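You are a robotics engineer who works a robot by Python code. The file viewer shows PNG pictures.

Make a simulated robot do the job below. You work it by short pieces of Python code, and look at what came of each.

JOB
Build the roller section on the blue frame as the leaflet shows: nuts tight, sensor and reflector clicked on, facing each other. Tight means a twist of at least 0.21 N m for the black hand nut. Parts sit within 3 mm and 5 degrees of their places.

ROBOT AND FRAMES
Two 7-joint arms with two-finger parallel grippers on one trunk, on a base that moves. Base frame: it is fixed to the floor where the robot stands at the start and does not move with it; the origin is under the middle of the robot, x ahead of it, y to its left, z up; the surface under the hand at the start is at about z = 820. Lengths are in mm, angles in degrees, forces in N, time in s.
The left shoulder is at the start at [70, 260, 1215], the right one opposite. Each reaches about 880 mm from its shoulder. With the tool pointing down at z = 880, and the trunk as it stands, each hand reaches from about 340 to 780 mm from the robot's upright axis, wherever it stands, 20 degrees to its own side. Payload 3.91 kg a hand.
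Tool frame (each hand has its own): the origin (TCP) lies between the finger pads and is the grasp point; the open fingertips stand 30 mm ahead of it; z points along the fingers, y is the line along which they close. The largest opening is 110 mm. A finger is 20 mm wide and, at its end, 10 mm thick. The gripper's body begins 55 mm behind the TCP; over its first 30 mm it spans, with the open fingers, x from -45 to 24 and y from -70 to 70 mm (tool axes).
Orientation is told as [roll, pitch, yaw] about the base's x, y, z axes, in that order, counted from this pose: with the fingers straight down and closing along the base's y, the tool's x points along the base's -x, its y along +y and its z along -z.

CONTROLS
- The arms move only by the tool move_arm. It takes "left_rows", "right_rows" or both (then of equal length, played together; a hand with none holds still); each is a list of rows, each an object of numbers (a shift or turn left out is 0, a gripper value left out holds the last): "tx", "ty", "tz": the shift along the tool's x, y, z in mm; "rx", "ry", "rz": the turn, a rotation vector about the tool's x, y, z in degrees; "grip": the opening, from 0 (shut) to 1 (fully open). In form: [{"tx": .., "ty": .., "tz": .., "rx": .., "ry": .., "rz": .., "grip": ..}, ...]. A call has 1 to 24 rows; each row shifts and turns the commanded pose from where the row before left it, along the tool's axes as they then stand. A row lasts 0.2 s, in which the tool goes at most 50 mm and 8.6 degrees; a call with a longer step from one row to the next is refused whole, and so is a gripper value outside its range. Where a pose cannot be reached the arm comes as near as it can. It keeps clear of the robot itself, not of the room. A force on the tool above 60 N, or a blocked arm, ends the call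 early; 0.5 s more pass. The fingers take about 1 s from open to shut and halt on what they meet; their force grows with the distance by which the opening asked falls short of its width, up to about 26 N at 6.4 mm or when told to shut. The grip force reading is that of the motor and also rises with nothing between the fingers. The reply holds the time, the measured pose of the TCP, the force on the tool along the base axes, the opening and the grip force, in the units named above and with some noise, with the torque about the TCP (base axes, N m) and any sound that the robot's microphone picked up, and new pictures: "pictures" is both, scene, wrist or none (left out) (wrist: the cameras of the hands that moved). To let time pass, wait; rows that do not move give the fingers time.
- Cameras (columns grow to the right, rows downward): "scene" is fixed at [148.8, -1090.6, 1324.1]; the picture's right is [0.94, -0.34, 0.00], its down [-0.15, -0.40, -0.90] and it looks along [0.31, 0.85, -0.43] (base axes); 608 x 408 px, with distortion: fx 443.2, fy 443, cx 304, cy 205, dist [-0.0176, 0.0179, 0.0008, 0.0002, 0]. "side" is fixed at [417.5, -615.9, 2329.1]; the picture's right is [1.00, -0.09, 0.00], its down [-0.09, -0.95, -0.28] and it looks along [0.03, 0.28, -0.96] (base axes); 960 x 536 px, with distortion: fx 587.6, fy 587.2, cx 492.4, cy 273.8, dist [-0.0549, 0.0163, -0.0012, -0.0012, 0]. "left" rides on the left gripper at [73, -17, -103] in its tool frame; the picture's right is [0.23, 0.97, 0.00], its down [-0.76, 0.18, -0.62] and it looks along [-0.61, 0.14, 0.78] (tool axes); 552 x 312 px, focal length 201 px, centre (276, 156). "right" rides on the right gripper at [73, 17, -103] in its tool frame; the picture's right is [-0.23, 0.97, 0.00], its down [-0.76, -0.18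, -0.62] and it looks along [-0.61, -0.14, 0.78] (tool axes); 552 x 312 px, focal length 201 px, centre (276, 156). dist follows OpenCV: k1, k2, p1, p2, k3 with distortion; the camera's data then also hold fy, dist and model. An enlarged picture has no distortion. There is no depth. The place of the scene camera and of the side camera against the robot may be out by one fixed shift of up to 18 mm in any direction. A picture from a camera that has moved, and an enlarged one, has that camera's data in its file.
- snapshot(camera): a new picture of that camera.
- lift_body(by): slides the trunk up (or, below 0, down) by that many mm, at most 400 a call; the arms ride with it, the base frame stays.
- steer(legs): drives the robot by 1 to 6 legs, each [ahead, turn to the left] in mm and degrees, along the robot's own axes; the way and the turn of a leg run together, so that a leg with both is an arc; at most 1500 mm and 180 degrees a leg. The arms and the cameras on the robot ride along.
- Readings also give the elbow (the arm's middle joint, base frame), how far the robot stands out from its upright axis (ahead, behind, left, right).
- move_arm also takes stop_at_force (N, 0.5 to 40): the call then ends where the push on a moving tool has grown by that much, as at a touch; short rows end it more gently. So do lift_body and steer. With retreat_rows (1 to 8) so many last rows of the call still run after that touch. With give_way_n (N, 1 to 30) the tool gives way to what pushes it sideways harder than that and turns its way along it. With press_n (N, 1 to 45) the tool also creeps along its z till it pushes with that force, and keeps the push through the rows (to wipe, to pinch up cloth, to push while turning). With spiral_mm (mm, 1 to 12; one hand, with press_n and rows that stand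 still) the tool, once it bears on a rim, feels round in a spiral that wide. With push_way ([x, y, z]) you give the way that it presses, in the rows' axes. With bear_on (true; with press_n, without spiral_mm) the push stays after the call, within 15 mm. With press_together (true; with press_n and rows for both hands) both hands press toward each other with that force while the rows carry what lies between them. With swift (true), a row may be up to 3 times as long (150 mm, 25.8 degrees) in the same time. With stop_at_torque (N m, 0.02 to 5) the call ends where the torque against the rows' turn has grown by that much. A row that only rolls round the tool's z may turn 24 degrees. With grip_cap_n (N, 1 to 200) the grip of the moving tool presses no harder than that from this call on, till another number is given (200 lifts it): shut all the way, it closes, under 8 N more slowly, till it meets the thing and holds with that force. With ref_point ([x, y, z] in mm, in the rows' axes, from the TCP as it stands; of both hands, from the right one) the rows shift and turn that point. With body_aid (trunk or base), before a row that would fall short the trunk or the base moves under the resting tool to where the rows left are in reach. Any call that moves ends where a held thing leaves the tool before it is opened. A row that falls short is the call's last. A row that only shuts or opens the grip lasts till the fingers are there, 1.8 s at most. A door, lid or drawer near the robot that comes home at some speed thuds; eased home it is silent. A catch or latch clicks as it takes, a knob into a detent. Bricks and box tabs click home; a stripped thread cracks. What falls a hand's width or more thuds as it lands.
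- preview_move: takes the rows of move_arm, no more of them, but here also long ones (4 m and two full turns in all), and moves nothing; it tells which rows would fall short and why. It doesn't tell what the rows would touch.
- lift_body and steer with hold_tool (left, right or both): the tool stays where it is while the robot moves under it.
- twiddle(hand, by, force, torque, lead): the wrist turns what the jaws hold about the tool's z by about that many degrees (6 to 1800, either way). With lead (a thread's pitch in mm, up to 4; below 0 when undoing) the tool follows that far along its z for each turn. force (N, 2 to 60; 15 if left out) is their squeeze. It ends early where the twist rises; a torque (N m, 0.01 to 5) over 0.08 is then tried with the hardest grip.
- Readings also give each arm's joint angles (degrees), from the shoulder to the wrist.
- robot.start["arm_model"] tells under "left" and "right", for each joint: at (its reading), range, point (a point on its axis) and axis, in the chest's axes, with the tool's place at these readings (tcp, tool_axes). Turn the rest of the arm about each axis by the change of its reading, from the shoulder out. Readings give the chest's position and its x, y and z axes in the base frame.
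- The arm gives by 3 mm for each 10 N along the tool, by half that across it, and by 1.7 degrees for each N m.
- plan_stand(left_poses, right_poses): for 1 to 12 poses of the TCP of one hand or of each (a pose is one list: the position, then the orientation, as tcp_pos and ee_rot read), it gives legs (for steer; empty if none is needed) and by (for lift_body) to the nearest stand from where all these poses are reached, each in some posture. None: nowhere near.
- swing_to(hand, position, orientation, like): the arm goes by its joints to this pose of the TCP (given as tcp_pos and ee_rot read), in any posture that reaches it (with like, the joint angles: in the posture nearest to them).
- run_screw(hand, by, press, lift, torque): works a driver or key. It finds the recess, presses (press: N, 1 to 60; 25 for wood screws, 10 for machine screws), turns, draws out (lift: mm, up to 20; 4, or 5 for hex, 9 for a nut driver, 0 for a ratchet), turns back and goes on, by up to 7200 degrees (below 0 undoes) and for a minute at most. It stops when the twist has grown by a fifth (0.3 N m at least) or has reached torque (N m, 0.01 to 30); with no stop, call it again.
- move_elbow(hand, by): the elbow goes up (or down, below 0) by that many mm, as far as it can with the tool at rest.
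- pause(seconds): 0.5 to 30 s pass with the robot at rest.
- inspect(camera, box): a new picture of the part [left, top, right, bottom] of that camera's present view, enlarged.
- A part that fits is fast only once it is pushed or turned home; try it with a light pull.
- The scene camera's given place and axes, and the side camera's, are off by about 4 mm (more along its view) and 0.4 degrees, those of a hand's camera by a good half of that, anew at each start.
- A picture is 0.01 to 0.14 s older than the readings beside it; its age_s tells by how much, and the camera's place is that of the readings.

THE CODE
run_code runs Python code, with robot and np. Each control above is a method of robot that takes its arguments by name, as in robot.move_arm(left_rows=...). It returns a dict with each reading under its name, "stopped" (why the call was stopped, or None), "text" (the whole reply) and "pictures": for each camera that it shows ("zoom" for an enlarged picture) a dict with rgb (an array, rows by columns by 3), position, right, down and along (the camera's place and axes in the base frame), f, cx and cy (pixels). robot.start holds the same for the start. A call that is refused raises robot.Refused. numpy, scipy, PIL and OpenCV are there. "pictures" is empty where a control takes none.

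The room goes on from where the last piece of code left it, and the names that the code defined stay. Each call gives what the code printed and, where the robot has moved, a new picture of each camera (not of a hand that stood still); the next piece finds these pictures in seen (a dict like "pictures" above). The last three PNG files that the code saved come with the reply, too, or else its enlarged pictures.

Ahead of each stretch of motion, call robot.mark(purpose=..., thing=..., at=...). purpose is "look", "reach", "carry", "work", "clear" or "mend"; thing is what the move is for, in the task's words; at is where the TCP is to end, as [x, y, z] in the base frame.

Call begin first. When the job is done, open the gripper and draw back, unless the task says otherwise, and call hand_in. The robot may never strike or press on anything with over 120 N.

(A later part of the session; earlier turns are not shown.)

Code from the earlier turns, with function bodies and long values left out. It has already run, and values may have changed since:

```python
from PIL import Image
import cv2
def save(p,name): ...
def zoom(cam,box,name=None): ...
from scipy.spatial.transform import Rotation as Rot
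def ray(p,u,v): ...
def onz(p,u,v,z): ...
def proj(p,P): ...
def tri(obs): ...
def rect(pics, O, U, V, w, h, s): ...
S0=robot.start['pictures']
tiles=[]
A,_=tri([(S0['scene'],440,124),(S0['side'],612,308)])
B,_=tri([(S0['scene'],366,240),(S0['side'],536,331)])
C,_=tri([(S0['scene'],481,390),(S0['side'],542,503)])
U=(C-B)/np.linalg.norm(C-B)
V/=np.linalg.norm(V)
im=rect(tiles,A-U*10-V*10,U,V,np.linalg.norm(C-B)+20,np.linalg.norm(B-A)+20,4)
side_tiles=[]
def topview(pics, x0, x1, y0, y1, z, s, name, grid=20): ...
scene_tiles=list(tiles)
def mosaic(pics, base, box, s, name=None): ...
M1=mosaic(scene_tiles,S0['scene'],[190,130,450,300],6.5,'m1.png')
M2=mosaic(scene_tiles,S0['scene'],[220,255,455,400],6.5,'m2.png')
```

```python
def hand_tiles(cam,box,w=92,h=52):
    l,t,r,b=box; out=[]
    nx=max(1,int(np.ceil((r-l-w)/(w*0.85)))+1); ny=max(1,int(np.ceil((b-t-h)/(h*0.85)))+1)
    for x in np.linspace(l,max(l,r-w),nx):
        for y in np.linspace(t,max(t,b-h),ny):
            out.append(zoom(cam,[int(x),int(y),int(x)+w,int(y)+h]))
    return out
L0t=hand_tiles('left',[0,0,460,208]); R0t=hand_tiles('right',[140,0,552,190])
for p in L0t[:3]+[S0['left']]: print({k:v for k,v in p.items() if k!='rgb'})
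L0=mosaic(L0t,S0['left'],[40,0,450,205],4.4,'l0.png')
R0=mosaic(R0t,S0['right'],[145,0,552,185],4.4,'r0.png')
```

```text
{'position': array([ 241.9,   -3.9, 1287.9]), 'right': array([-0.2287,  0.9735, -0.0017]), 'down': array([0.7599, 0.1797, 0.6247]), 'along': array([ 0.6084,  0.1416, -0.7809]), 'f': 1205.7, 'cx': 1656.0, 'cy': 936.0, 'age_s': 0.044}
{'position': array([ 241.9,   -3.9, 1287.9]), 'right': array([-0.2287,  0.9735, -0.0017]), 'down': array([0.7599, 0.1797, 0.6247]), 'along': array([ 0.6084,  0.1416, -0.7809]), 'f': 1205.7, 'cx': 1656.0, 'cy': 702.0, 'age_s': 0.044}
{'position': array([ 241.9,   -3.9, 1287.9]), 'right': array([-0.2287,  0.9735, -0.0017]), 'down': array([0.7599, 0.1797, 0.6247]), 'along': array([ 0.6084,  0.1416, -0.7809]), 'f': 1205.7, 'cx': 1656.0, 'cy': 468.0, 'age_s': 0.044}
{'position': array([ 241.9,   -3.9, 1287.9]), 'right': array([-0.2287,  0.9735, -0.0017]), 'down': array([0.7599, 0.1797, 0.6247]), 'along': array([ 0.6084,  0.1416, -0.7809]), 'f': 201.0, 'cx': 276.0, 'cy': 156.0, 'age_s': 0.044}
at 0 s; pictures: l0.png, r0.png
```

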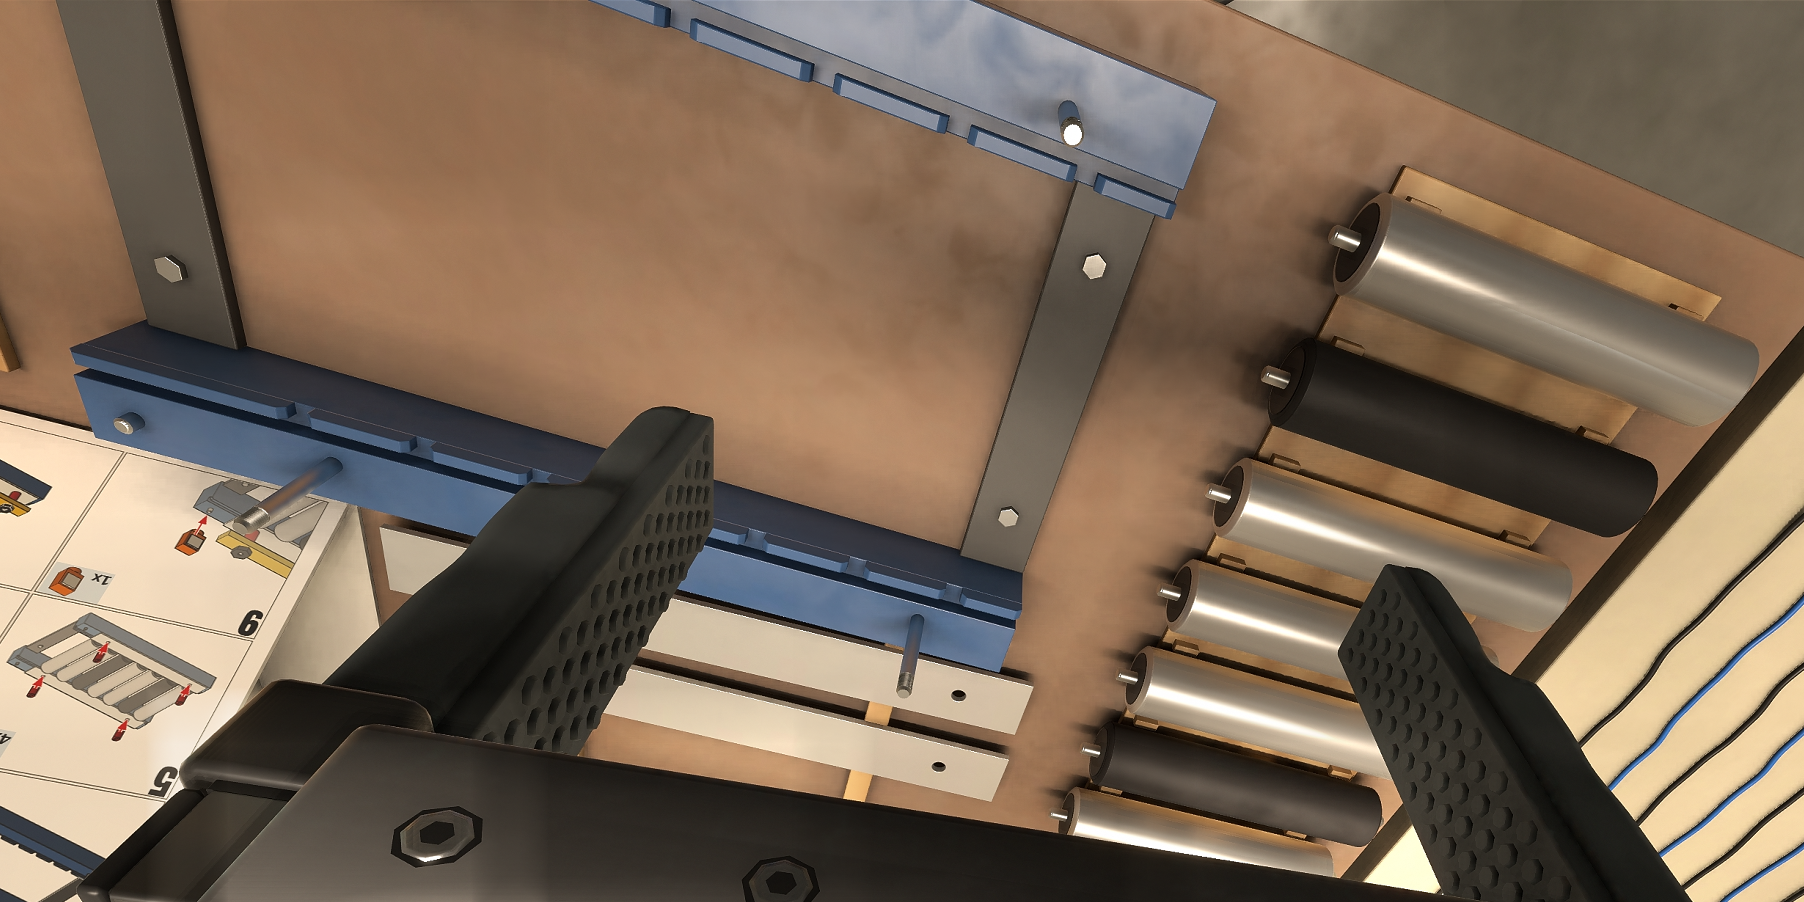

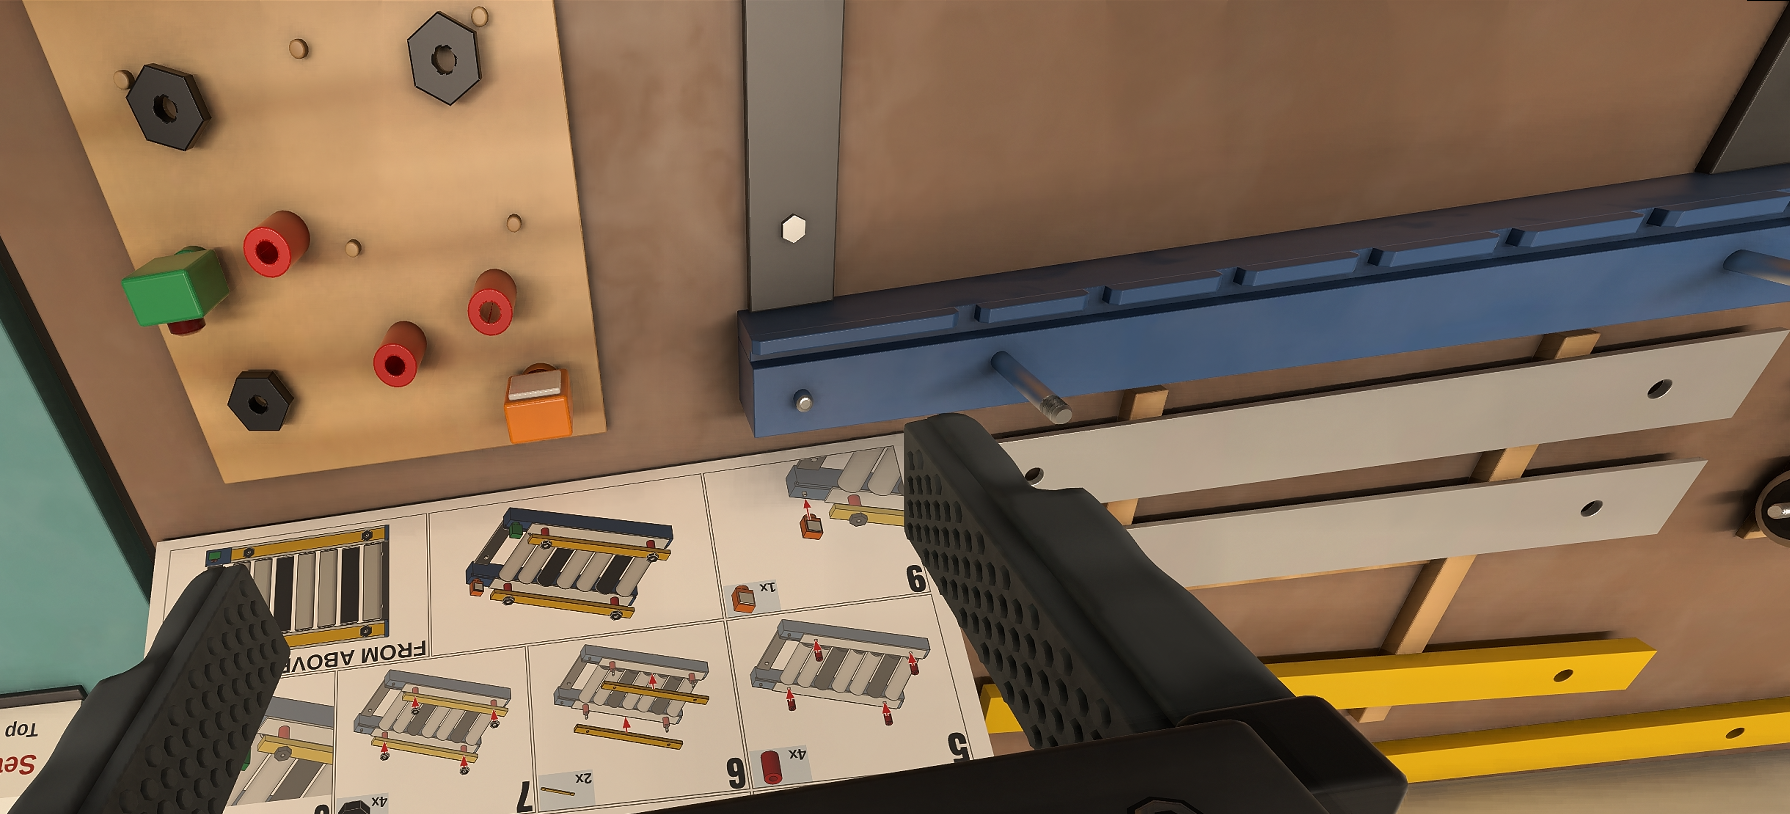

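```python
from scipy.optimize import least_squares
np.set_printoptions(precision=2,suppress=True,linewidth=170)
def camR(p):
    M=np.array([p['right'],p['down'],p['along']],float).T
    u,_,vt=np.linalg.svd(M); return u@vt
def ncoord(p,u,v): return np.array([(u+.5-p['cx'])/p['f'],(v+.5-p['cy'])/p['f']])
def ntop(x1,y1,s,z):
    def f(u,v):
        P=np.array([x1-v/s,y1-u/s,z]); q=camR(S0['side']).T@(P-S0['side']['position']); return q[:2]/q[2]+0.5/3471
    return f
T1=ntop(880,320,2.4,850); T2=ntop(600,-380,3.5,835)
conv={'T1':('side',T1),'T2':('side',T2),'M1':('scene',lambda u,v:ncoord(M1,u,v)),'M2':('scene',lambda u,v:ncoord(M2,u,v)),
      'L0':('L0',lambda u,v:ncoord(L0,u,v)),'R0':('R0',lambda u,v:ncoord(R0,u,v))}
picks={
'bFL':dict(T1=(717,964),M1=(604,353),L0=(1009,518)),
'bNL':dict(T1=(687,1296),M1=(285,383),L0=(1095,267)),
'bFR':dict(M1=(886,856),L0=(168,270),R0=(794,229)),
'sFL':dict(T1=(703,812),M1=(753,139),L0=(904,691)),
'sNL':dict(T1=(644,1465),M1=(131,188),L0=(1072,134)),
'sFR':dict(T1=(1469,880),M1=(987,424),L0=(241,527),R0=(1062,415)),
'sNR':dict(T1=(1410,1533),M1=(196,506)),
'pF':dict(T1=(1717,897),M1=(1087,706),L0=(122,425),R0=(804,403)),
'h1L':dict(T1=(725,649),M1=(886,309),L0=(958,695),R0=(1659,388)),
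'h1R':dict(T1=(1439,701),M1=(1144,608),R0=(1034,474)),
'h2L':dict(T1=(731,490),M1=(1023,293),L0=(938,766),R0=(1591,508)),
'y1L':dict(T1=(659,206),M1=(1224,227),R0=(1563,675)),
'y2R':dict(T1=(1035,39),R0=(1735,733)),
'n1':dict(T2=(482,1110),M2=(311,372)),
'n2':dict(T2=(505,890),M2=(546,336),R0=(444,60)),
'n3':dict(T2=(917,927),M2=(677,655),R0=(165,108)),
'n4':dict(T2=(979,493),M2=(1192,580),R0=(258,404)),
'sp1':dict(T2=(524,567),M2=(877,215),R0=(490,312)),
'sp2':dict(T2=(700,522),M2=(1007,315),R0=(395,365)),
'sp3':dict(T2=(829,728),M2=(862,457),R0=(267,252)),
'sp4':dict(T2=(859,1164),M2=(378,604)),
'cFLo':dict(T1=(647,762),M1=(770,240),L0=(1000,671)),
'cNLo':dict(T1=(582,1489),M1=(85,300),L0=(1216,100)),
'cFRo':dict(T2=(133,274),M1=(1162,758),L0=(95,437),R0=(755,437)),
'bd1':dict(T2=(401,290),R0=(606,431)),
'bd2':dict(T2=(1130,353),M2=(1441,716),R0=(226,483)),
'bd3':dict(T2=(314,1279),M2=(85,343)),
'ax1':dict(T1=(433,1395),L0=(1333,235)),
'ax2':dict(T1=(447,1238),M1=(295,264),L0=(1264,374)),
'ax3':dict(T1=(461,1080),M1=(437,252),L0=(1209,491)),
'ax4':dict(T1=(475,922),M1=(578,239),L0=(1161,591)),
'ax5':dict(T1=(489,764),M1=(714,228),L0=(1120,675)),
'ax6':dict(T1=(504,606),M1=(848,216),L0=(1084,748)),
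'ax7':dict(T1=(518,447),M1=(979,205),L0=(1053,814)),
}
cams0={'side':S0['side'],'scene':S0['scene'],'L0':S0['left'],'R0':S0['right']}
FOC={'side':3500,'scene':2880,'L0':884,'R0':884}
OBS=[(n,conv[k][0],conv[k][1](*uv)) for n,d in picks.items() for k,uv in d.items()]
def triN(obs,C):
    A=np.zeros((3,3));b=np.zeros(3)
    for c,n in obs:
        o,R=C[c]; d=R@np.r_[n,1]; d/=np.linalg.norm(d); M=np.eye(3)-np.outer(d,d); A+=M;b+=M@o
    return np.linalg.solve(A,b)
C0={k:(np.array(p['position'],float),camR(p)) for k,p in cams0.items()}
names=list(picks); X0=np.array([triN([(c,n) for m,c,n in OBS if m==k],C0) for k in names])
cn=list(C0)
def unpack(x):
    sh=x[:3];C={}
    for i,k in enumerate(cn):
        d=x[3+6*i:9+6*i]; o,R=C0[k]
        C[k]=(o+d[:3]+(sh if k in('side','scene') else 0),Rot.from_rotvec(np.radians(d[3:])).as_matrix()@R)
    return C,x[3+6*len(cn):].reshape(-1,3)
def res(x):
    C,X=unpack(x); r=[]
    for m,c,n in OBS:
        o,R=C[c]; q=R.T@(X[names.index(m)]-o); r+=list((q[:2]/q[2]-n)*FOC[c])
    r+=list(x[:3]/10)
    for i,k in enumerate(cn):
        d=x[3+6*i:9+6*i]; s=(3,.25) if k in('side','scene') else (1.5,.15)
        r+=list(d[:3]/s[0])+list(d[3:]/s[1])
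    return np.array(r)
sol=least_squares(res,np.r_[np.zeros(3+6*len(cn)),X0.ravel()],loss='soft_l1')
C1,X1=unpack(sol.x); PT=dict(zip(names,X1))
print(sol.x[:3]); print(sol.x[3:27].reshape(4,6))
r=res(sol.x)
for k in names: print(k,PT[k],[(c,np.round(r[2*i:2*i+2],1).tolist()) for i,(m,c,n) in enumerate(OBS) if m==k])
```

```text
[-3.41 -3.78 -2.28]
[[ 0.88 -0.56 -0.79  0.35 -0.23  0.08]
 [-1.23  0.23  0.57  0.   -0.14  0.45]
 [ 1.46  0.57 -1.03 -0.04  0.02 -0.03]
 [-1.28 -0.48  1.12  0.02  0.05  0.04]]
bFL [482.17  34.86 830.06] [('side', [0.5, 0.5]), ('scene', [0.0, -0.5]), ('L0', [0.5, -0.7])]
bNL [342.05  46.98 830.49] [('side', [0.8, 0.4]), ('scene', [-0.2, -0.3]), ('L0', [0.3, -0.3])]
bFR [ 445.2  -386.59  830.58] [('scene', [0.4, -0.4]), ('L0', [0.3, -0.6]), ('R0', [-0.3, -0.2])]
sFL [536.94  -5.62 935.59] [('side', [0.0, 0.4]), ('scene', [-0.6, 0.3]), ('L0', [0.2, 1.7])]
sNL [280.72  16.51 936.38] [('side', [0.4, 0.3]), ('scene', [-0.2, -0.1]), ('L0', [0.2, -0.1])]
sFR [ 510.6  -306.72  935.38] [('side', [0.2, -0.1]), ('scene', [-0.3, 0.5]), ('L0', [-0.4, 0.2]), ('R0', [0.3, 0.2])]
sNR [ 254.49 -284.39  936.26] [('side', [0.1, 0.0]), ('scene', [-0.0, -0.0])]
pF [ 507.69 -395.24  877.22] [('side', [0.1, 0.2]), ('scene', [-0.2, 0.4]), ('L0', [-0.3, 0.7]), ('R0', [0.6, -0.2])]
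h1L [614.32  29.16 835.5 ] [('side', [-0.1, 1.2]), ('scene', [0.1, 0.0]), ('L0', [1.0, 0.2]), ('R0', [0.3, 0.2])]
h1R [ 592.66 -271.46  835.37] [('side', [-0.1, 0.1]), ('scene', [-0.3, 0.2]), ('R0', [0.2, 0.8])]
h2L [681.39  26.89 835.56] [('side', [0.1, 1.0]), ('scene', [0.1, -0.3]), ('L0', [1.2, 0.4]), ('R0', [0.0, -0.3])]
y1L [799.15  54.18 843.98] [('side', [0.3, 0.3]), ('scene', [0.2, -0.1]), ('R0', [0.4, -0.8])]
y2R [893.84 -74.39 762.4 ] [('side', [-0.5, -1.0]), ('R0', [-507.0, 0.6])]
n1 [ 287.14 -513.87  841.12] [('side', [0.1, 0.0]), ('scene', [-0.1, -0.0])]
n2 [ 349.39 -520.19  841.04] [('side', [-0.5, -0.2]), ('scene', [0.4, 0.0]), ('R0', [-0.0, -0.1])]
n3 [ 339.18 -637.29  840.97] [('side', [-0.2, -0.0]), ('scene', [-0.2, 0.0]), ('R0', [0.0, 0.6])]
n4 [ 462.49 -654.89  840.58] [('side', [-0.0, 0.4]), ('scene', [0.0, -0.1]), ('R0', [0.3, -0.1])]
sp1 [ 440.91 -526.63  862.02] [('side', [-0.1, -0.6]), ('scene', [0.2, 0.1]), ('R0', [-0.5, -0.1])]
sp2 [ 453.67 -576.04  861.92] [('side', [0.1, -0.3]), ('scene', [-0.1, 0.1]), ('R0', [-0.3, 0.2])]
sp3 [ 395.98 -612.46  861.92] [('side', [0.0, 0.3]), ('scene', [-0.2, -0.0]), ('R0', [0.2, 0.1])]
sp4 [ 273.9  -620.88  861.97] [('side', [-0.2, -0.1]), ('scene', [0.1, 0.0])]
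cFLo [563.71  47.38 868.46] [('side', [0.6, 0.1]), ('scene', [-2.0, 0.3]), ('L0', [-0.2, 0.7])]
cNLo [263.99  72.81 869.3 ] [('side', [-0.3, 0.3]), ('scene', [-0.4, 0.0]), ('L0', [0.0, 0.6])]
cFRo [ 522.54 -418.26  868.82] [('side', [0.3, 0.5]), ('scene', [-0.1, -0.5]), ('L0', [0.5, -0.1]), ('R0', [-0.5, -0.4])]
bd1 [ 520.97 -489.26  827.03] [('side', [-0.0, 0.1]), ('R0', [0.2, 0.0])]
bd2 [ 503.26 -698.29  825.5 ] [('side', [0.1, -0.2]), ('scene', [0.2, -0.1]), ('R0', [-0.2, -0.7])]
bd3 [ 237.23 -464.68  826.75] [('side', [-0.2, -0.0]), ('scene', [0.2, 0.0])]
ax1 [301.01 146.02 847.28] [('side', [0.1, -0.1]), ('L0', [-0.1, -0.1])]
ax2 [366.62 139.49 848.63] [('side', [0.0, 0.3]), ('scene', [-0.1, -0.0]), ('L0', [0.2, 0.2])]
ax3 [432.46 134.6  848.02] [('side', [-0.3, -0.6]), ('scene', [0.5, 0.0]), ('L0', [-0.4, -0.4])]
ax4 [498.7  128.89 848.35] [('side', [0.2, -0.8]), ('scene', [0.0, -0.0]), ('L0', [-0.7, -0.7])]
ax5 [564.57 123.59 847.66] [('side', [-0.3, -0.7]), ('scene', [0.4, 0.0]), ('L0', [-0.6, -0.5])]
ax6 [630.51 117.62 847.69] [('side', [-0.6, -0.9]), ('scene', [0.3, 0.4]), ('L0', [-1.0, 0.1])]
ax7 [697.11 112.4  847.36] [('side', [-0.6, -1.5]), ('scene', [1.0, 0.0]), ('L0', [-1.0, -0.9])]
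at 0 s; pictures: none, as the robot has not moved
```

```python
picks['y2L']=dict(R0=(1735,733),M1=(1246,138)); del picks['y2R']
OBS=[(n,conv[k][0],conv[k][1](*uv)) for n,d in picks.items() for k,uv in d.items()]
names=list(picks); X0=np.array([triN([(c,n) for m,c,n in OBS if m==k],C0) for k in names])
sol=least_squares(res,np.r_[np.zeros(3+6*len(cn)),X0.ravel()],loss='soft_l1')
C1,X1=unpack(sol.x); PT=dict(zip(names,X1)); print(sol.x[:3]); print(sol.x[3:27].reshape(4,6)); print(PT['y2L'],PT['sFL'],PT['sNR'])
def cal(p,pose,half=True):
    q=dict(p); o,R=pose; q['position']=o; q['right'],q['down'],q['along']=R.T
    if half: q['cx']=p['cx']-.5; q['cy']=p['cy']-.5
    return q
CAL={'side':C1['side'],'scene':C1['scene']}
def ctiles(cam,tl): return [cal(p,CAL[cam]) for p in tl]
side_tiles+= [zoom('side',[570,y,730,y+90]) for y in (100,170)]
topview(ctiles('side',side_tiles),230,580,-440,90,868.8,3.3,'a.png',20);
topview(ctiles('side',side_tiles),260,740,90,380,848,3,'b.png',20);
topview(ctiles('side',side_tiles),560,940,-340,260,835,2.8,'c.png',20);
```

```text
[-3.91 -3.23 -2.46]
[[ 0.82 -0.34 -0.77  0.33 -0.24  0.06]
 [-1.21  0.06  0.54  0.   -0.17  0.44]
 [ 1.38  0.52 -1.1  -0.04  0.01 -0.04]
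 [-1.2  -0.44  1.21  0.03  0.08  0.05]]
[892.93 202.59 831.99] [536.8   -5.7  935.75] [ 254.38 -284.23  936.21]
at 0 s; pictures: a.png, b.png, c.png
```

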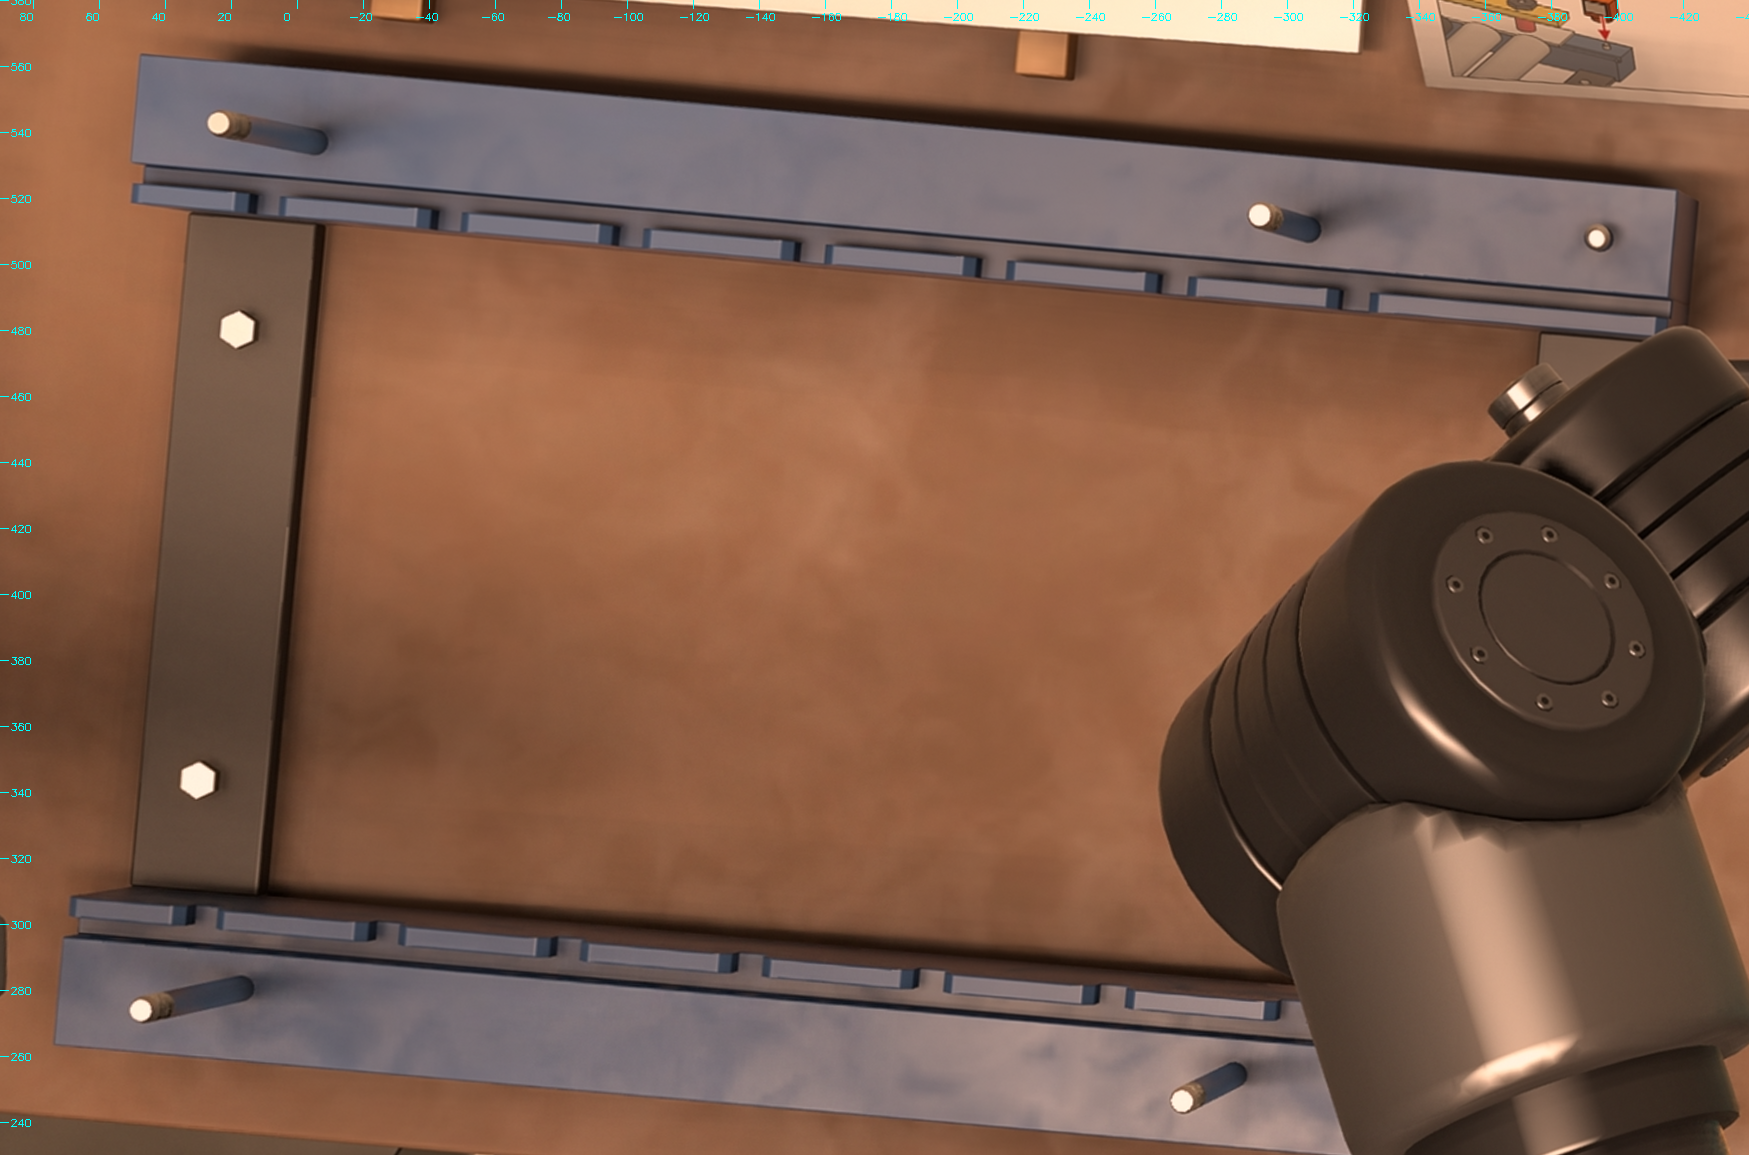

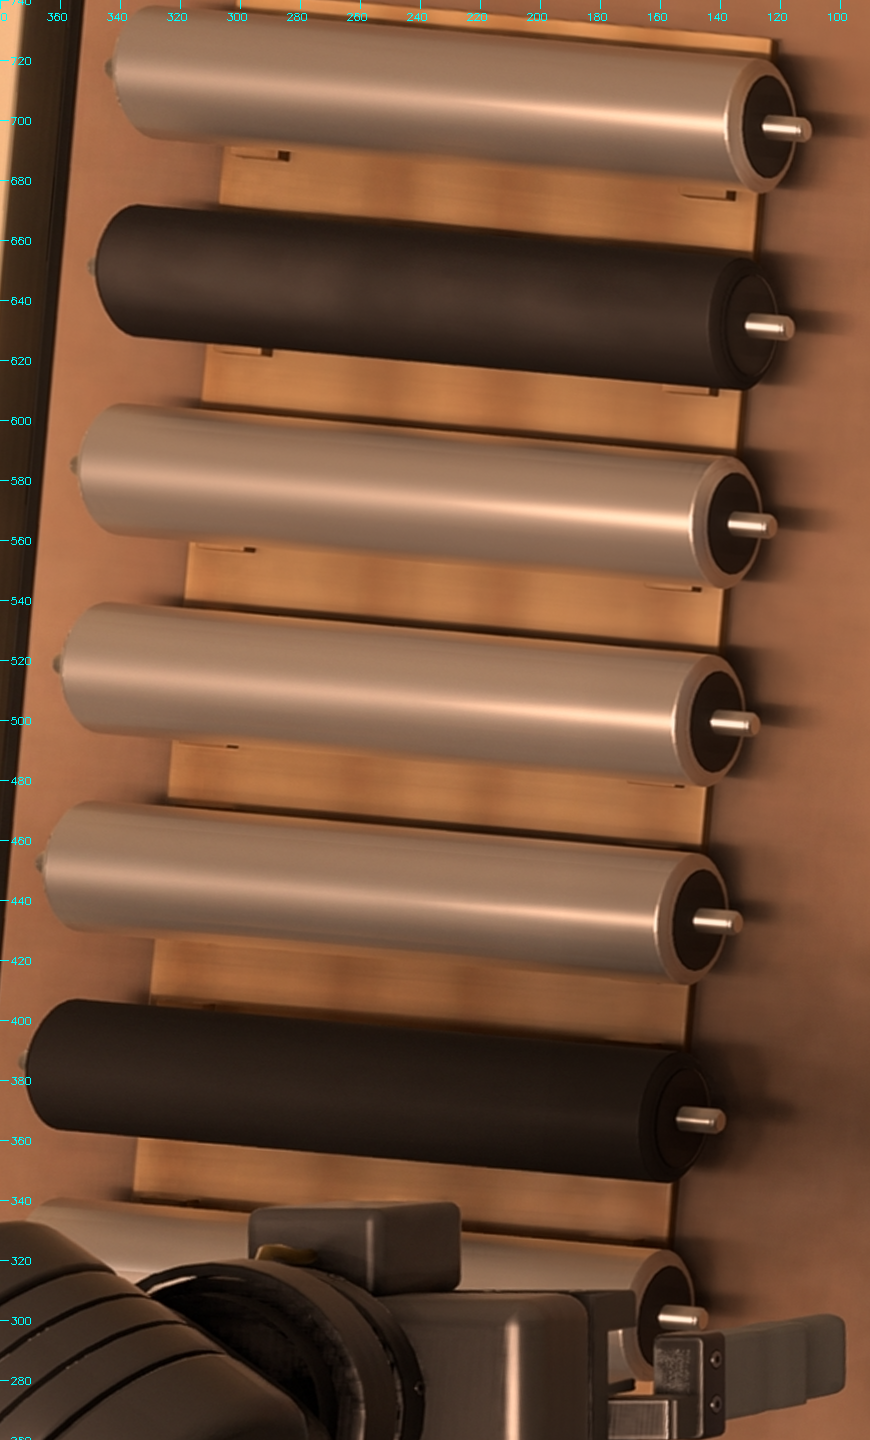

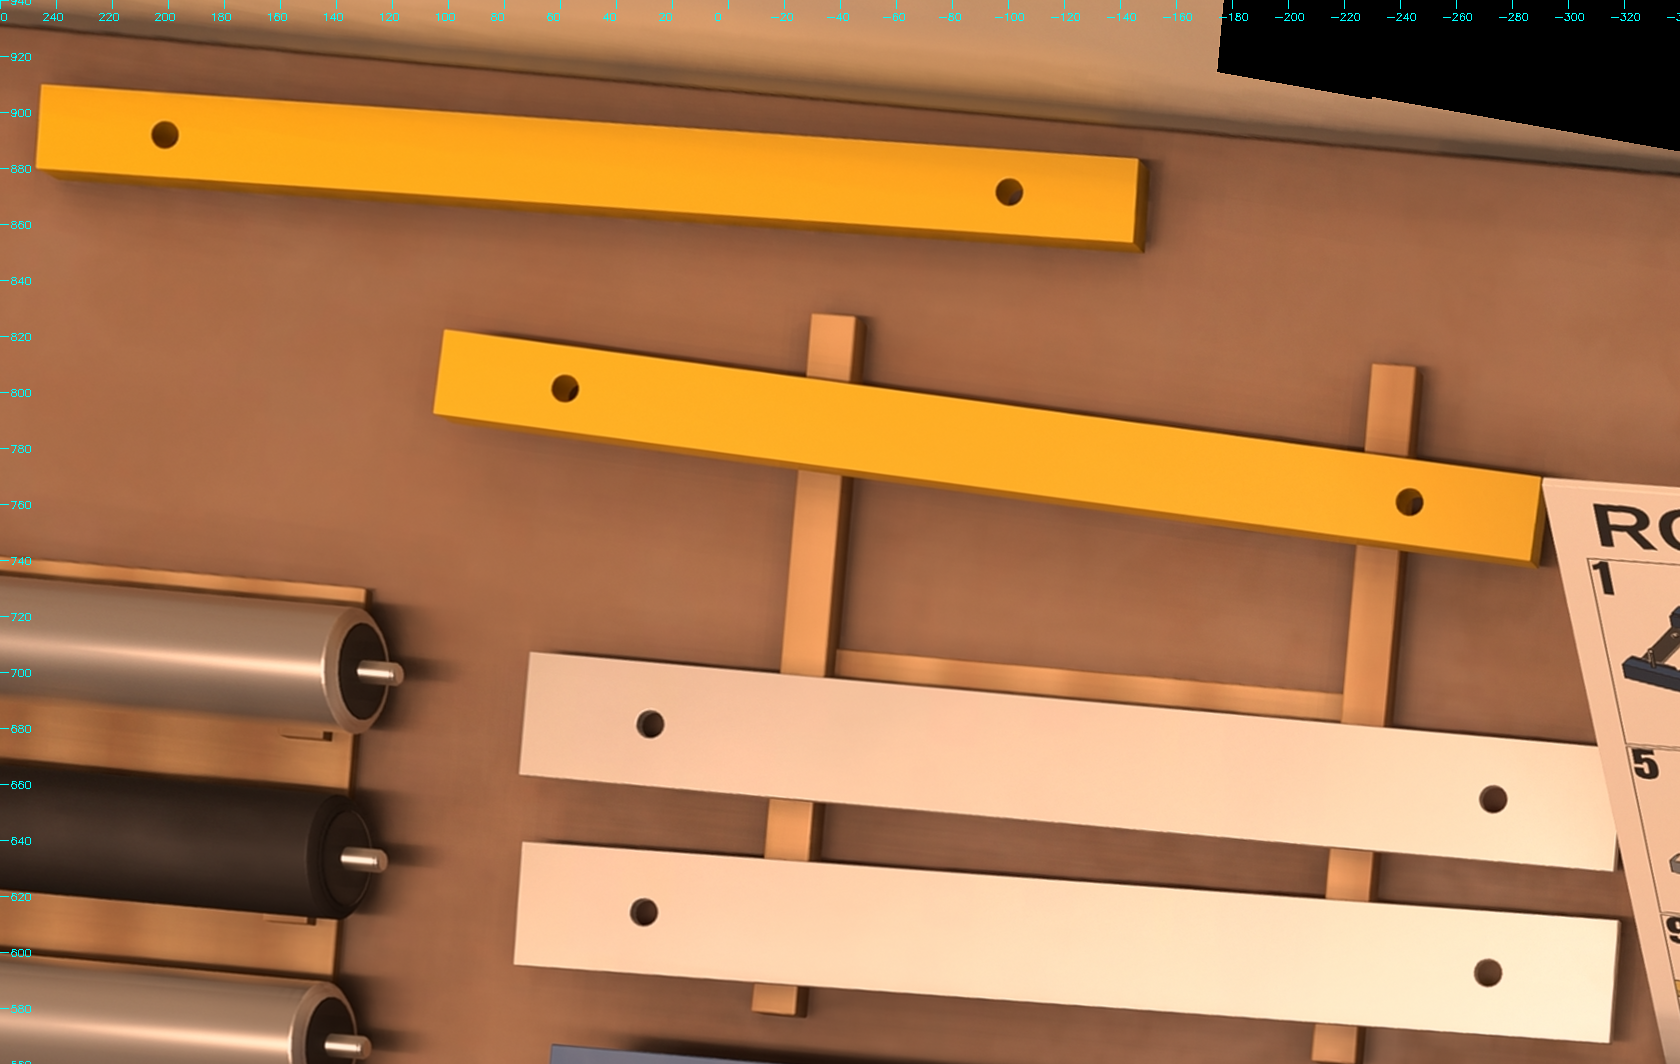

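```python
za=zoom('scene',[230,0,608,254],'a.png')
zb=zoom('side',[600,440,760,530],'b.png')
zc=zoom('scene',[285,0,405,150]); save(zc,'c.png'); print(zc['f'],zc['cx'],zc['cy'])
```

```text
1202.3 192.3 558.8
at 0 s; pictures: a.png, b.png, c.png
```

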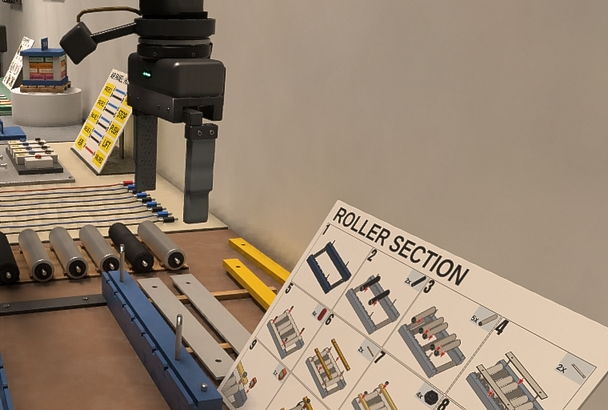

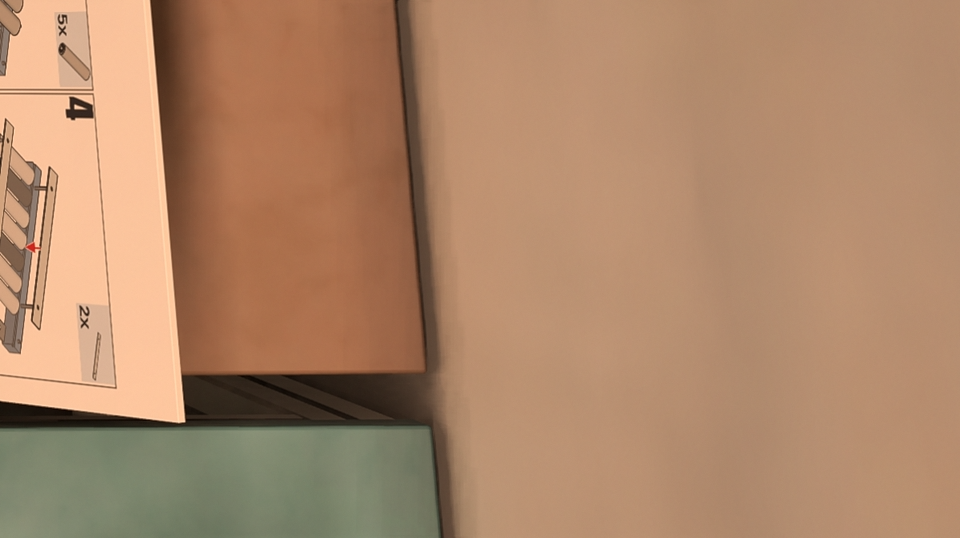

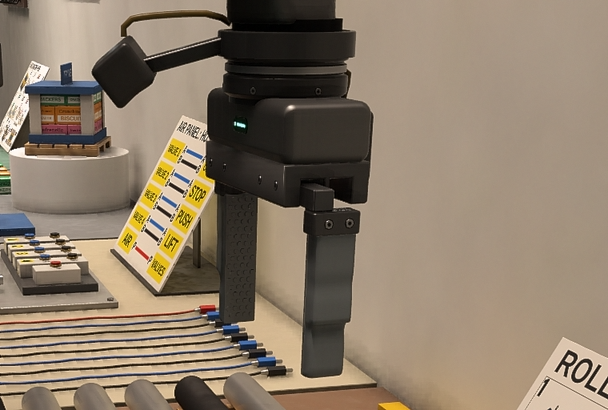

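```python
TH=np.radians(-4.97); EX=np.array([np.cos(TH),np.sin(TH),0]); EY=np.array([-np.sin(TH),np.cos(TH),0]); EZ=np.array([0,0,1.])
wall_side=[zoom('side',[x,y,x+320,y+180]) for x in (630,) for y in (0,120,240,355)]
wall_scene=[zoom('scene',[x,y,x+204,y+136]) for x in (270,404) for y in (0,100)]
ws=ctiles('side',wall_side); wc=ctiles('scene',wall_scene)
from scipy.ndimage import gaussian_filter as gf
def wallim(pl,xp): return rect(pl,EX*xp+EY*330+EZ*1300,-EY,-EZ,600,420,0.7).astype(float).mean(2)
def hp(a,m):
    a=np.log(a+1)*m
    return (gf(a,3)/(gf(m*1.,3)+1e-6)-gf(a,18)/(gf(m*1.,18)+1e-6))
from scipy.ndimage import binary_erosion
for xp in range(890,1040,8):
    a=wallim(ws,xp); b=wallim(wc,xp)
    m=binary_erosion((a>100)&(b>90),iterations=6); m[220:,:]=False; m[150:,300:]=False
    A=hp(a,m)[m];B=hp(b,m)[m]
    print(xp,round(np.corrcoef(A,B)[0,1],3),m.sum())
a=wallim(ws,920); b=wallim(wc,920); m=np.ones_like(a,bool)
Image.fromarray(np.clip(np.vstack([np.hstack([a,b]),np.hstack([hp(a,m),hp(b,m)])*4000+128]),0,255).astype('uint8')).resize((1260,882)).save('a.png')
```

```text
890 -0.038 78663
898 0.116 78681
906 0.183 78761
914 0.228 78867
922 0.089 79044
930 0.057 79190
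938 0.08 79308
946 0.036 79332
954 0.017 79332
962 0.058 79332
970 0.075 79332
978 0.079 79332
986 0.078 79332
994 0.059 79332
1002 -0.01 79332
1010 -0.012 79332
1018 0.072 79332
1026 0.079 79332
1034 -0.045 79332
at 0 s; pictures: a.png
```

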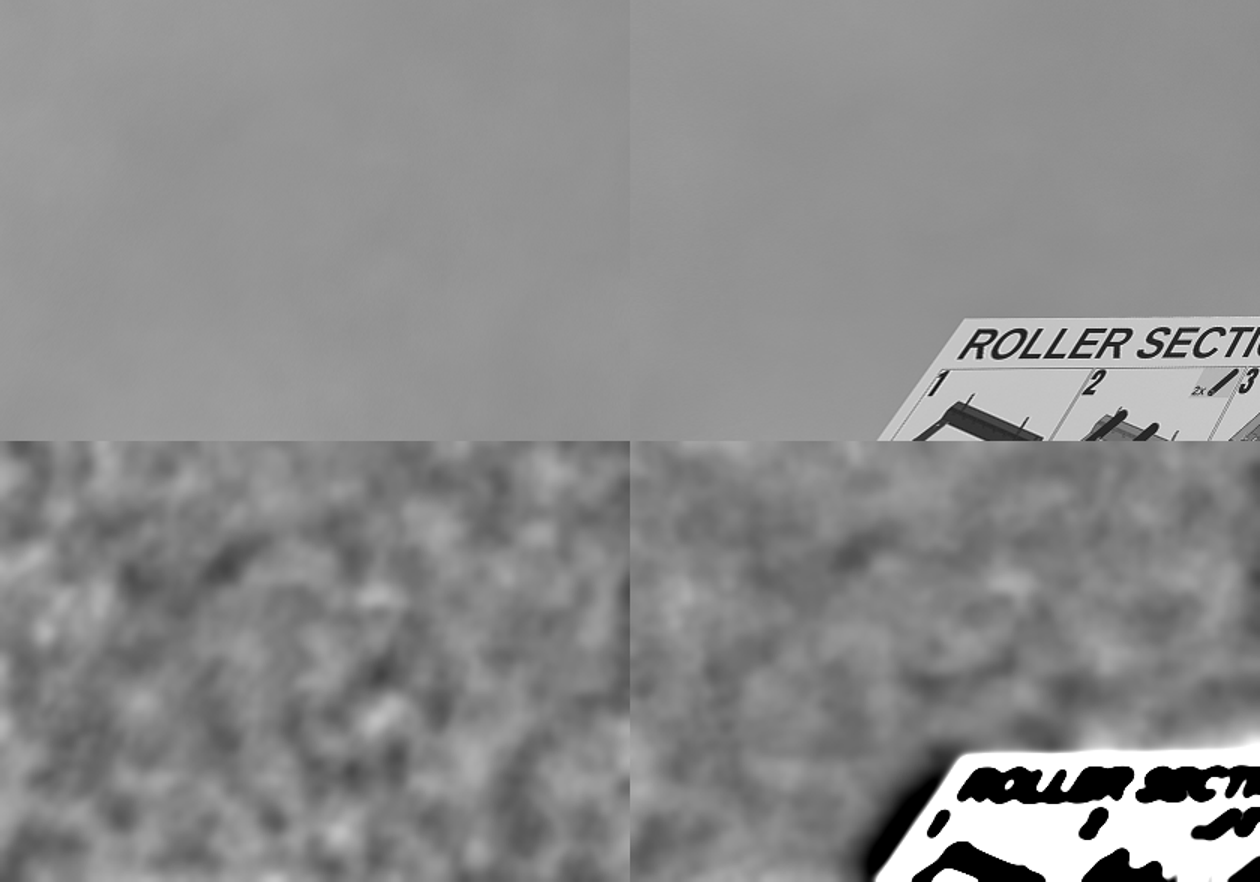

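```python
AM=robot.start['arm_model']
R_BASE=np.diag([-1.,1,-1])
def Rrpy(rpy): return Rot.from_euler('xyz',rpy,degrees=True).as_matrix()@R_BASE
def rpyR(R): return Rot.from_matrix(R@R_BASE.T).as_euler('xyz',degrees=True)
def fk(hand,q,chest=(0,0,1215.),pts=False):
    m=AM[hand]; R=np.eye(3); t=np.zeros(3); P=[]
    for i in range(7):
        a=np.array(m['axis'][i]);a/=np.linalg.norm(a); p=np.array(m['point'][i])
        P.append((R@p+t+chest,R@a))
        Ri=Rot.from_rotvec(a*np.radians(q[i]-m['at'][i])).as_matrix()
        t=R@(p-Ri@p)+t; R=R@Ri
    T=R@np.array(m['tcp'])+t+chest; RR=R@np.array(m['tool_axes']).T
    return (T,RR,P) if pts else (T,RR)
def ik(hand,pos,R,q0,chest=(0,0,1215.),w=0.002):
    lo,hi=np.array(AM[hand]['range']).T; q0=np.clip(q0,lo+1.1,hi-1.1)
    def f(q):
        T,RR=fk(hand,q,chest); return np.r_[T-pos,Rot.from_matrix(RR@R.T).as_rotvec()*300,w*(q-q0)]
    s=least_squares(f,q0,bounds=(lo+1,hi-1)); return s.x,np.linalg.norm(s.fun[:6])
for h in('left','right'):
    T,RR,P=fk(h,np.zeros(7),pts=True); print(h,T,[ (p.round(0).tolist(),a.round(2).tolist()) for p,a in P],RR.round(2).tolist())
def ps(**k):
    try:
        r=robot.plan_stand(**k); return {a:b for a,b in r.items() if a not in('pictures','stopped')} if r else None
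    except robot.Refused as e: return str(e)
for nm,h,p in [('r2','left',[377,255,875,0,0,85]),('r7','left',[707,228,875,0,0,85]),('r1','left',[311,260,875,0,0,85]),('slot1','left',[410,15,890,0,0,-5]),('slot7','left',[380,-312,890,0,0,-5]),
   ('nearstrip','left',[268,-134,900,0,0,85]),('nearstrip','right',[268,-134,900,0,0,85]),('y1','right',[780,-95,865,0,0,82]),('y2','left',[855,50,852,0,0,86]),('sNL','right',[281,16,930,0,0,0]),('sNR','right',[254,-284,930,0,0,0]),('sp4','right',[274,-621,870,0,0,0]),('n4','right',[462,-655,860,0,0,0])]:
    print(nm,h,ps(**{h+'_poses':[p]}))
```

```text
left [ 70.18 260.15 336.83] [([70.0, 188.0, 1215.0], [0.0, -1.0, 0.0]), ([70.0, 260.0, 1215.0], [1.0, -0.0, 0.0]), ([70.0, 260.0, 1101.0], [-0.0, 0.0, 1.0]), ([101.0, 260.0, 836.0], [-0.0, -1.0, 0.0]), ([70.0, 260.0, 604.0], [1.0, 0.0, 0.0]), ([70.0, 260.0, 527.0], [0.0, -1.0, 0.0]), ([70.0, 260.0, 472.0], [-0.0, 0.0, 1.0])] [[-1.0, -0.0, 0.0], [-0.0, 1.0, -0.0], [-0.0, -0.0, -1.0]]
right [  70.09 -260.26  337.02] [([70.0, -188.0, 1215.0], [0.0, -1.0, 0.0]), ([70.0, -260.0, 1215.0], [-1.0, 0.0, -0.0]), ([70.0, -260.0, 1102.0], [0.0, -0.0, -1.0]), ([101.0, -260.0, 837.0], [-0.0, -1.0, 0.0]), ([70.0, -260.0, 605.0], [-1.0, -0.0, -0.0]), ([70.0, -260.0, 527.0], [-0.0, -1.0, 0.0]), ([70.0, -260.0, 472.0], [0.0, -0.0, -1.0])] [[-1.0, 0.0, 0.0], [0.0, 1.0, -0.0], [-0.0, -0.0, -1.0]]
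r2 left {'text': 'legs: []\nby: 0.0', 'legs': [], 'by': 0.0}
r7 left {'text': 'legs: [[150.0, 0.0]]\nby: 0.0', 'legs': [[150.0, 0.0]], 'by': 0.0}
r1 left {'text': 'legs: []\nby: 0.0', 'legs': [], 'by': 0.0}
slot1 left {'text': 'legs: []\nby: 0.0', 'legs': [], 'by': 0.0}
slot7 left {'text': 'legs: [[0.0, -90.0], [75.0, 0.0], [0.0, 75.0]]\nby: 0.0', 'legs': [[0.0, -90.0], [75.0, 0.0], [0.0, 75.0]], 'by': 0.0}
nearstrip left {'text': 'legs: [[-75.0, 0.0]]\nby: 0.0', 'legs': [[-75.0, 0.0]], 'by': 0.0}
nearstrip right {'text': 'legs: []\nby: 100.0', 'legs': [], 'by': 100.0}
y1 right {'text': 'legs: [[225.0, 0.0]]\nby: 0.0', 'legs': [[225.0, 0.0]], 'by': 0.0}
y2 left {'text': 'legs: [[0.0, -18.4], [237.2, 0.0], [0.0, 3.4]]\nby: 0.0', 'legs': [[0.0, -18.4], [237.2, 0.0], [0.0, 3.4]], 'by': 0.0}
sNL right {'text': 'legs: []\nby: 200.0', 'legs': [], 'by': 200.0}
sNR right {'text': 'legs: []\nby: 200.0', 'legs': [], 'by': 200.0}
sp4 right {'text': 'legs: []\nby: 0.0', 'legs': [], 'by': 0.0}
n4 right {'text': 'legs: [[75.0, 0.0]]\nby: 0.0', 'legs': [[75.0, 0.0]], 'by': 0.0}
at 0 s; pictures: scene, side
```

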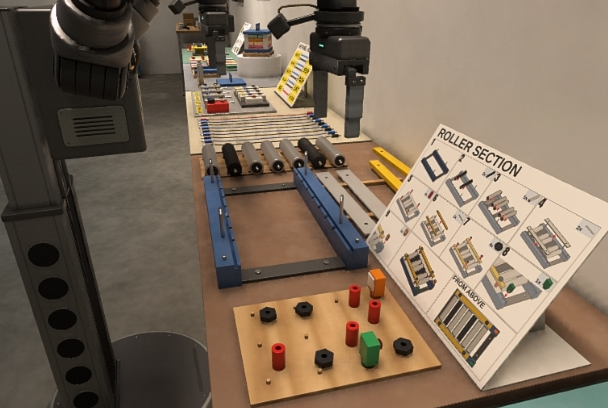

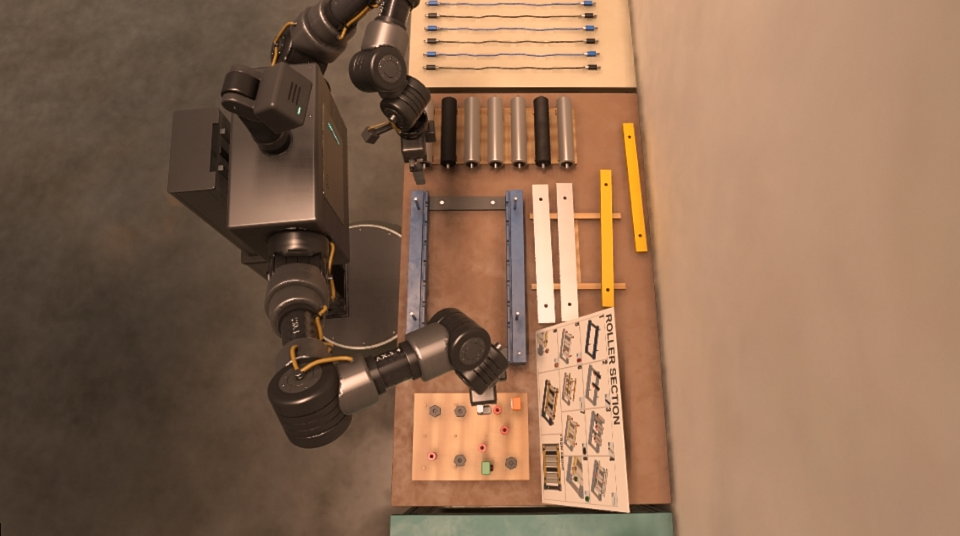

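```python
za=zoom('scene',[0,0,304,204],'a.png'); zb=zoom('side',[160,130,520,400],'b.png'); zc=zoom('side',[370,470,560,536],'c.png')
rng=np.random.default_rng(0)
def ikall(hand,pos,rpy,chest,n=14):
    lo,hi=np.array(AM[hand]['range']).T; out=[]
    for k in range(n):
        q0=np.array(AM[hand]['at']) if k==0 else rng.uniform(lo,hi)
        q,e=ik(hand,np.array(pos,float),Rrpy(rpy),q0,chest); out.append((e,q))
    return sorted(out,key=lambda a:a[0])
for nm,h,p in [('r7','left',[707,228,875,0,0,85]),('slot7','left',[380,-312,890,0,0,-5]),('y1','right',[780,-95,865,0,0,82]),('y2','left',[855,50,852,0,0,86])]:
    for bx in (0,75,150,225):
        print(nm,bx,[round(ikall(h,p[:3],p[3:],(bx,0,cz),5)[0][0],1) for cz in (1115,1215,1315)])
```

```text
r7 0 [np.float64(0.0), np.float64(0.3), np.float64(0.0)]
r7 75 [np.float64(0.0), np.float64(0.0), np.float64(0.0)]
r7 150 [np.float64(0.0), np.float64(0.0), np.float64(0.0)]
r7 225 [np.float64(0.0), np.float64(0.0), np.float64(0.0)]
slot7 0 [np.float64(125.8), np.float64(130.5), np.float64(142.4)]
slot7 75 [np.float64(134.7), np.float64(129.9), np.float64(110.9)]
slot7 150 [np.float64(153.4), np.float64(124.0), np.float64(98.7)]
slot7 225 [np.float64(170.8), np.float64(121.2), np.float64(91.1)]
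y1 0 [np.float64(34.4), np.float64(69.3), np.float64(85.9)]
y1 75 [np.float64(0.0), np.float64(0.0), np.float64(12.9)]
y1 150 [np.float64(0.0), np.float64(0.0), np.float64(0.0)]
y1 225 [np.float64(0.0), np.float64(82.2), np.float64(0.0)]
y2 0 [np.float64(106.3), np.float64(120.1), np.float64(144.7)]
y2 75 [np.float64(45.1), np.float64(59.5), np.float64(85.3)]
y2 150 [np.float64(0.0), np.float64(0.1), np.float64(42.0)]
y2 225 [np.float64(0.0), np.float64(0.0), np.float64(0.0)]
at 0 s; pictures: a.png, b.png, c.png
```

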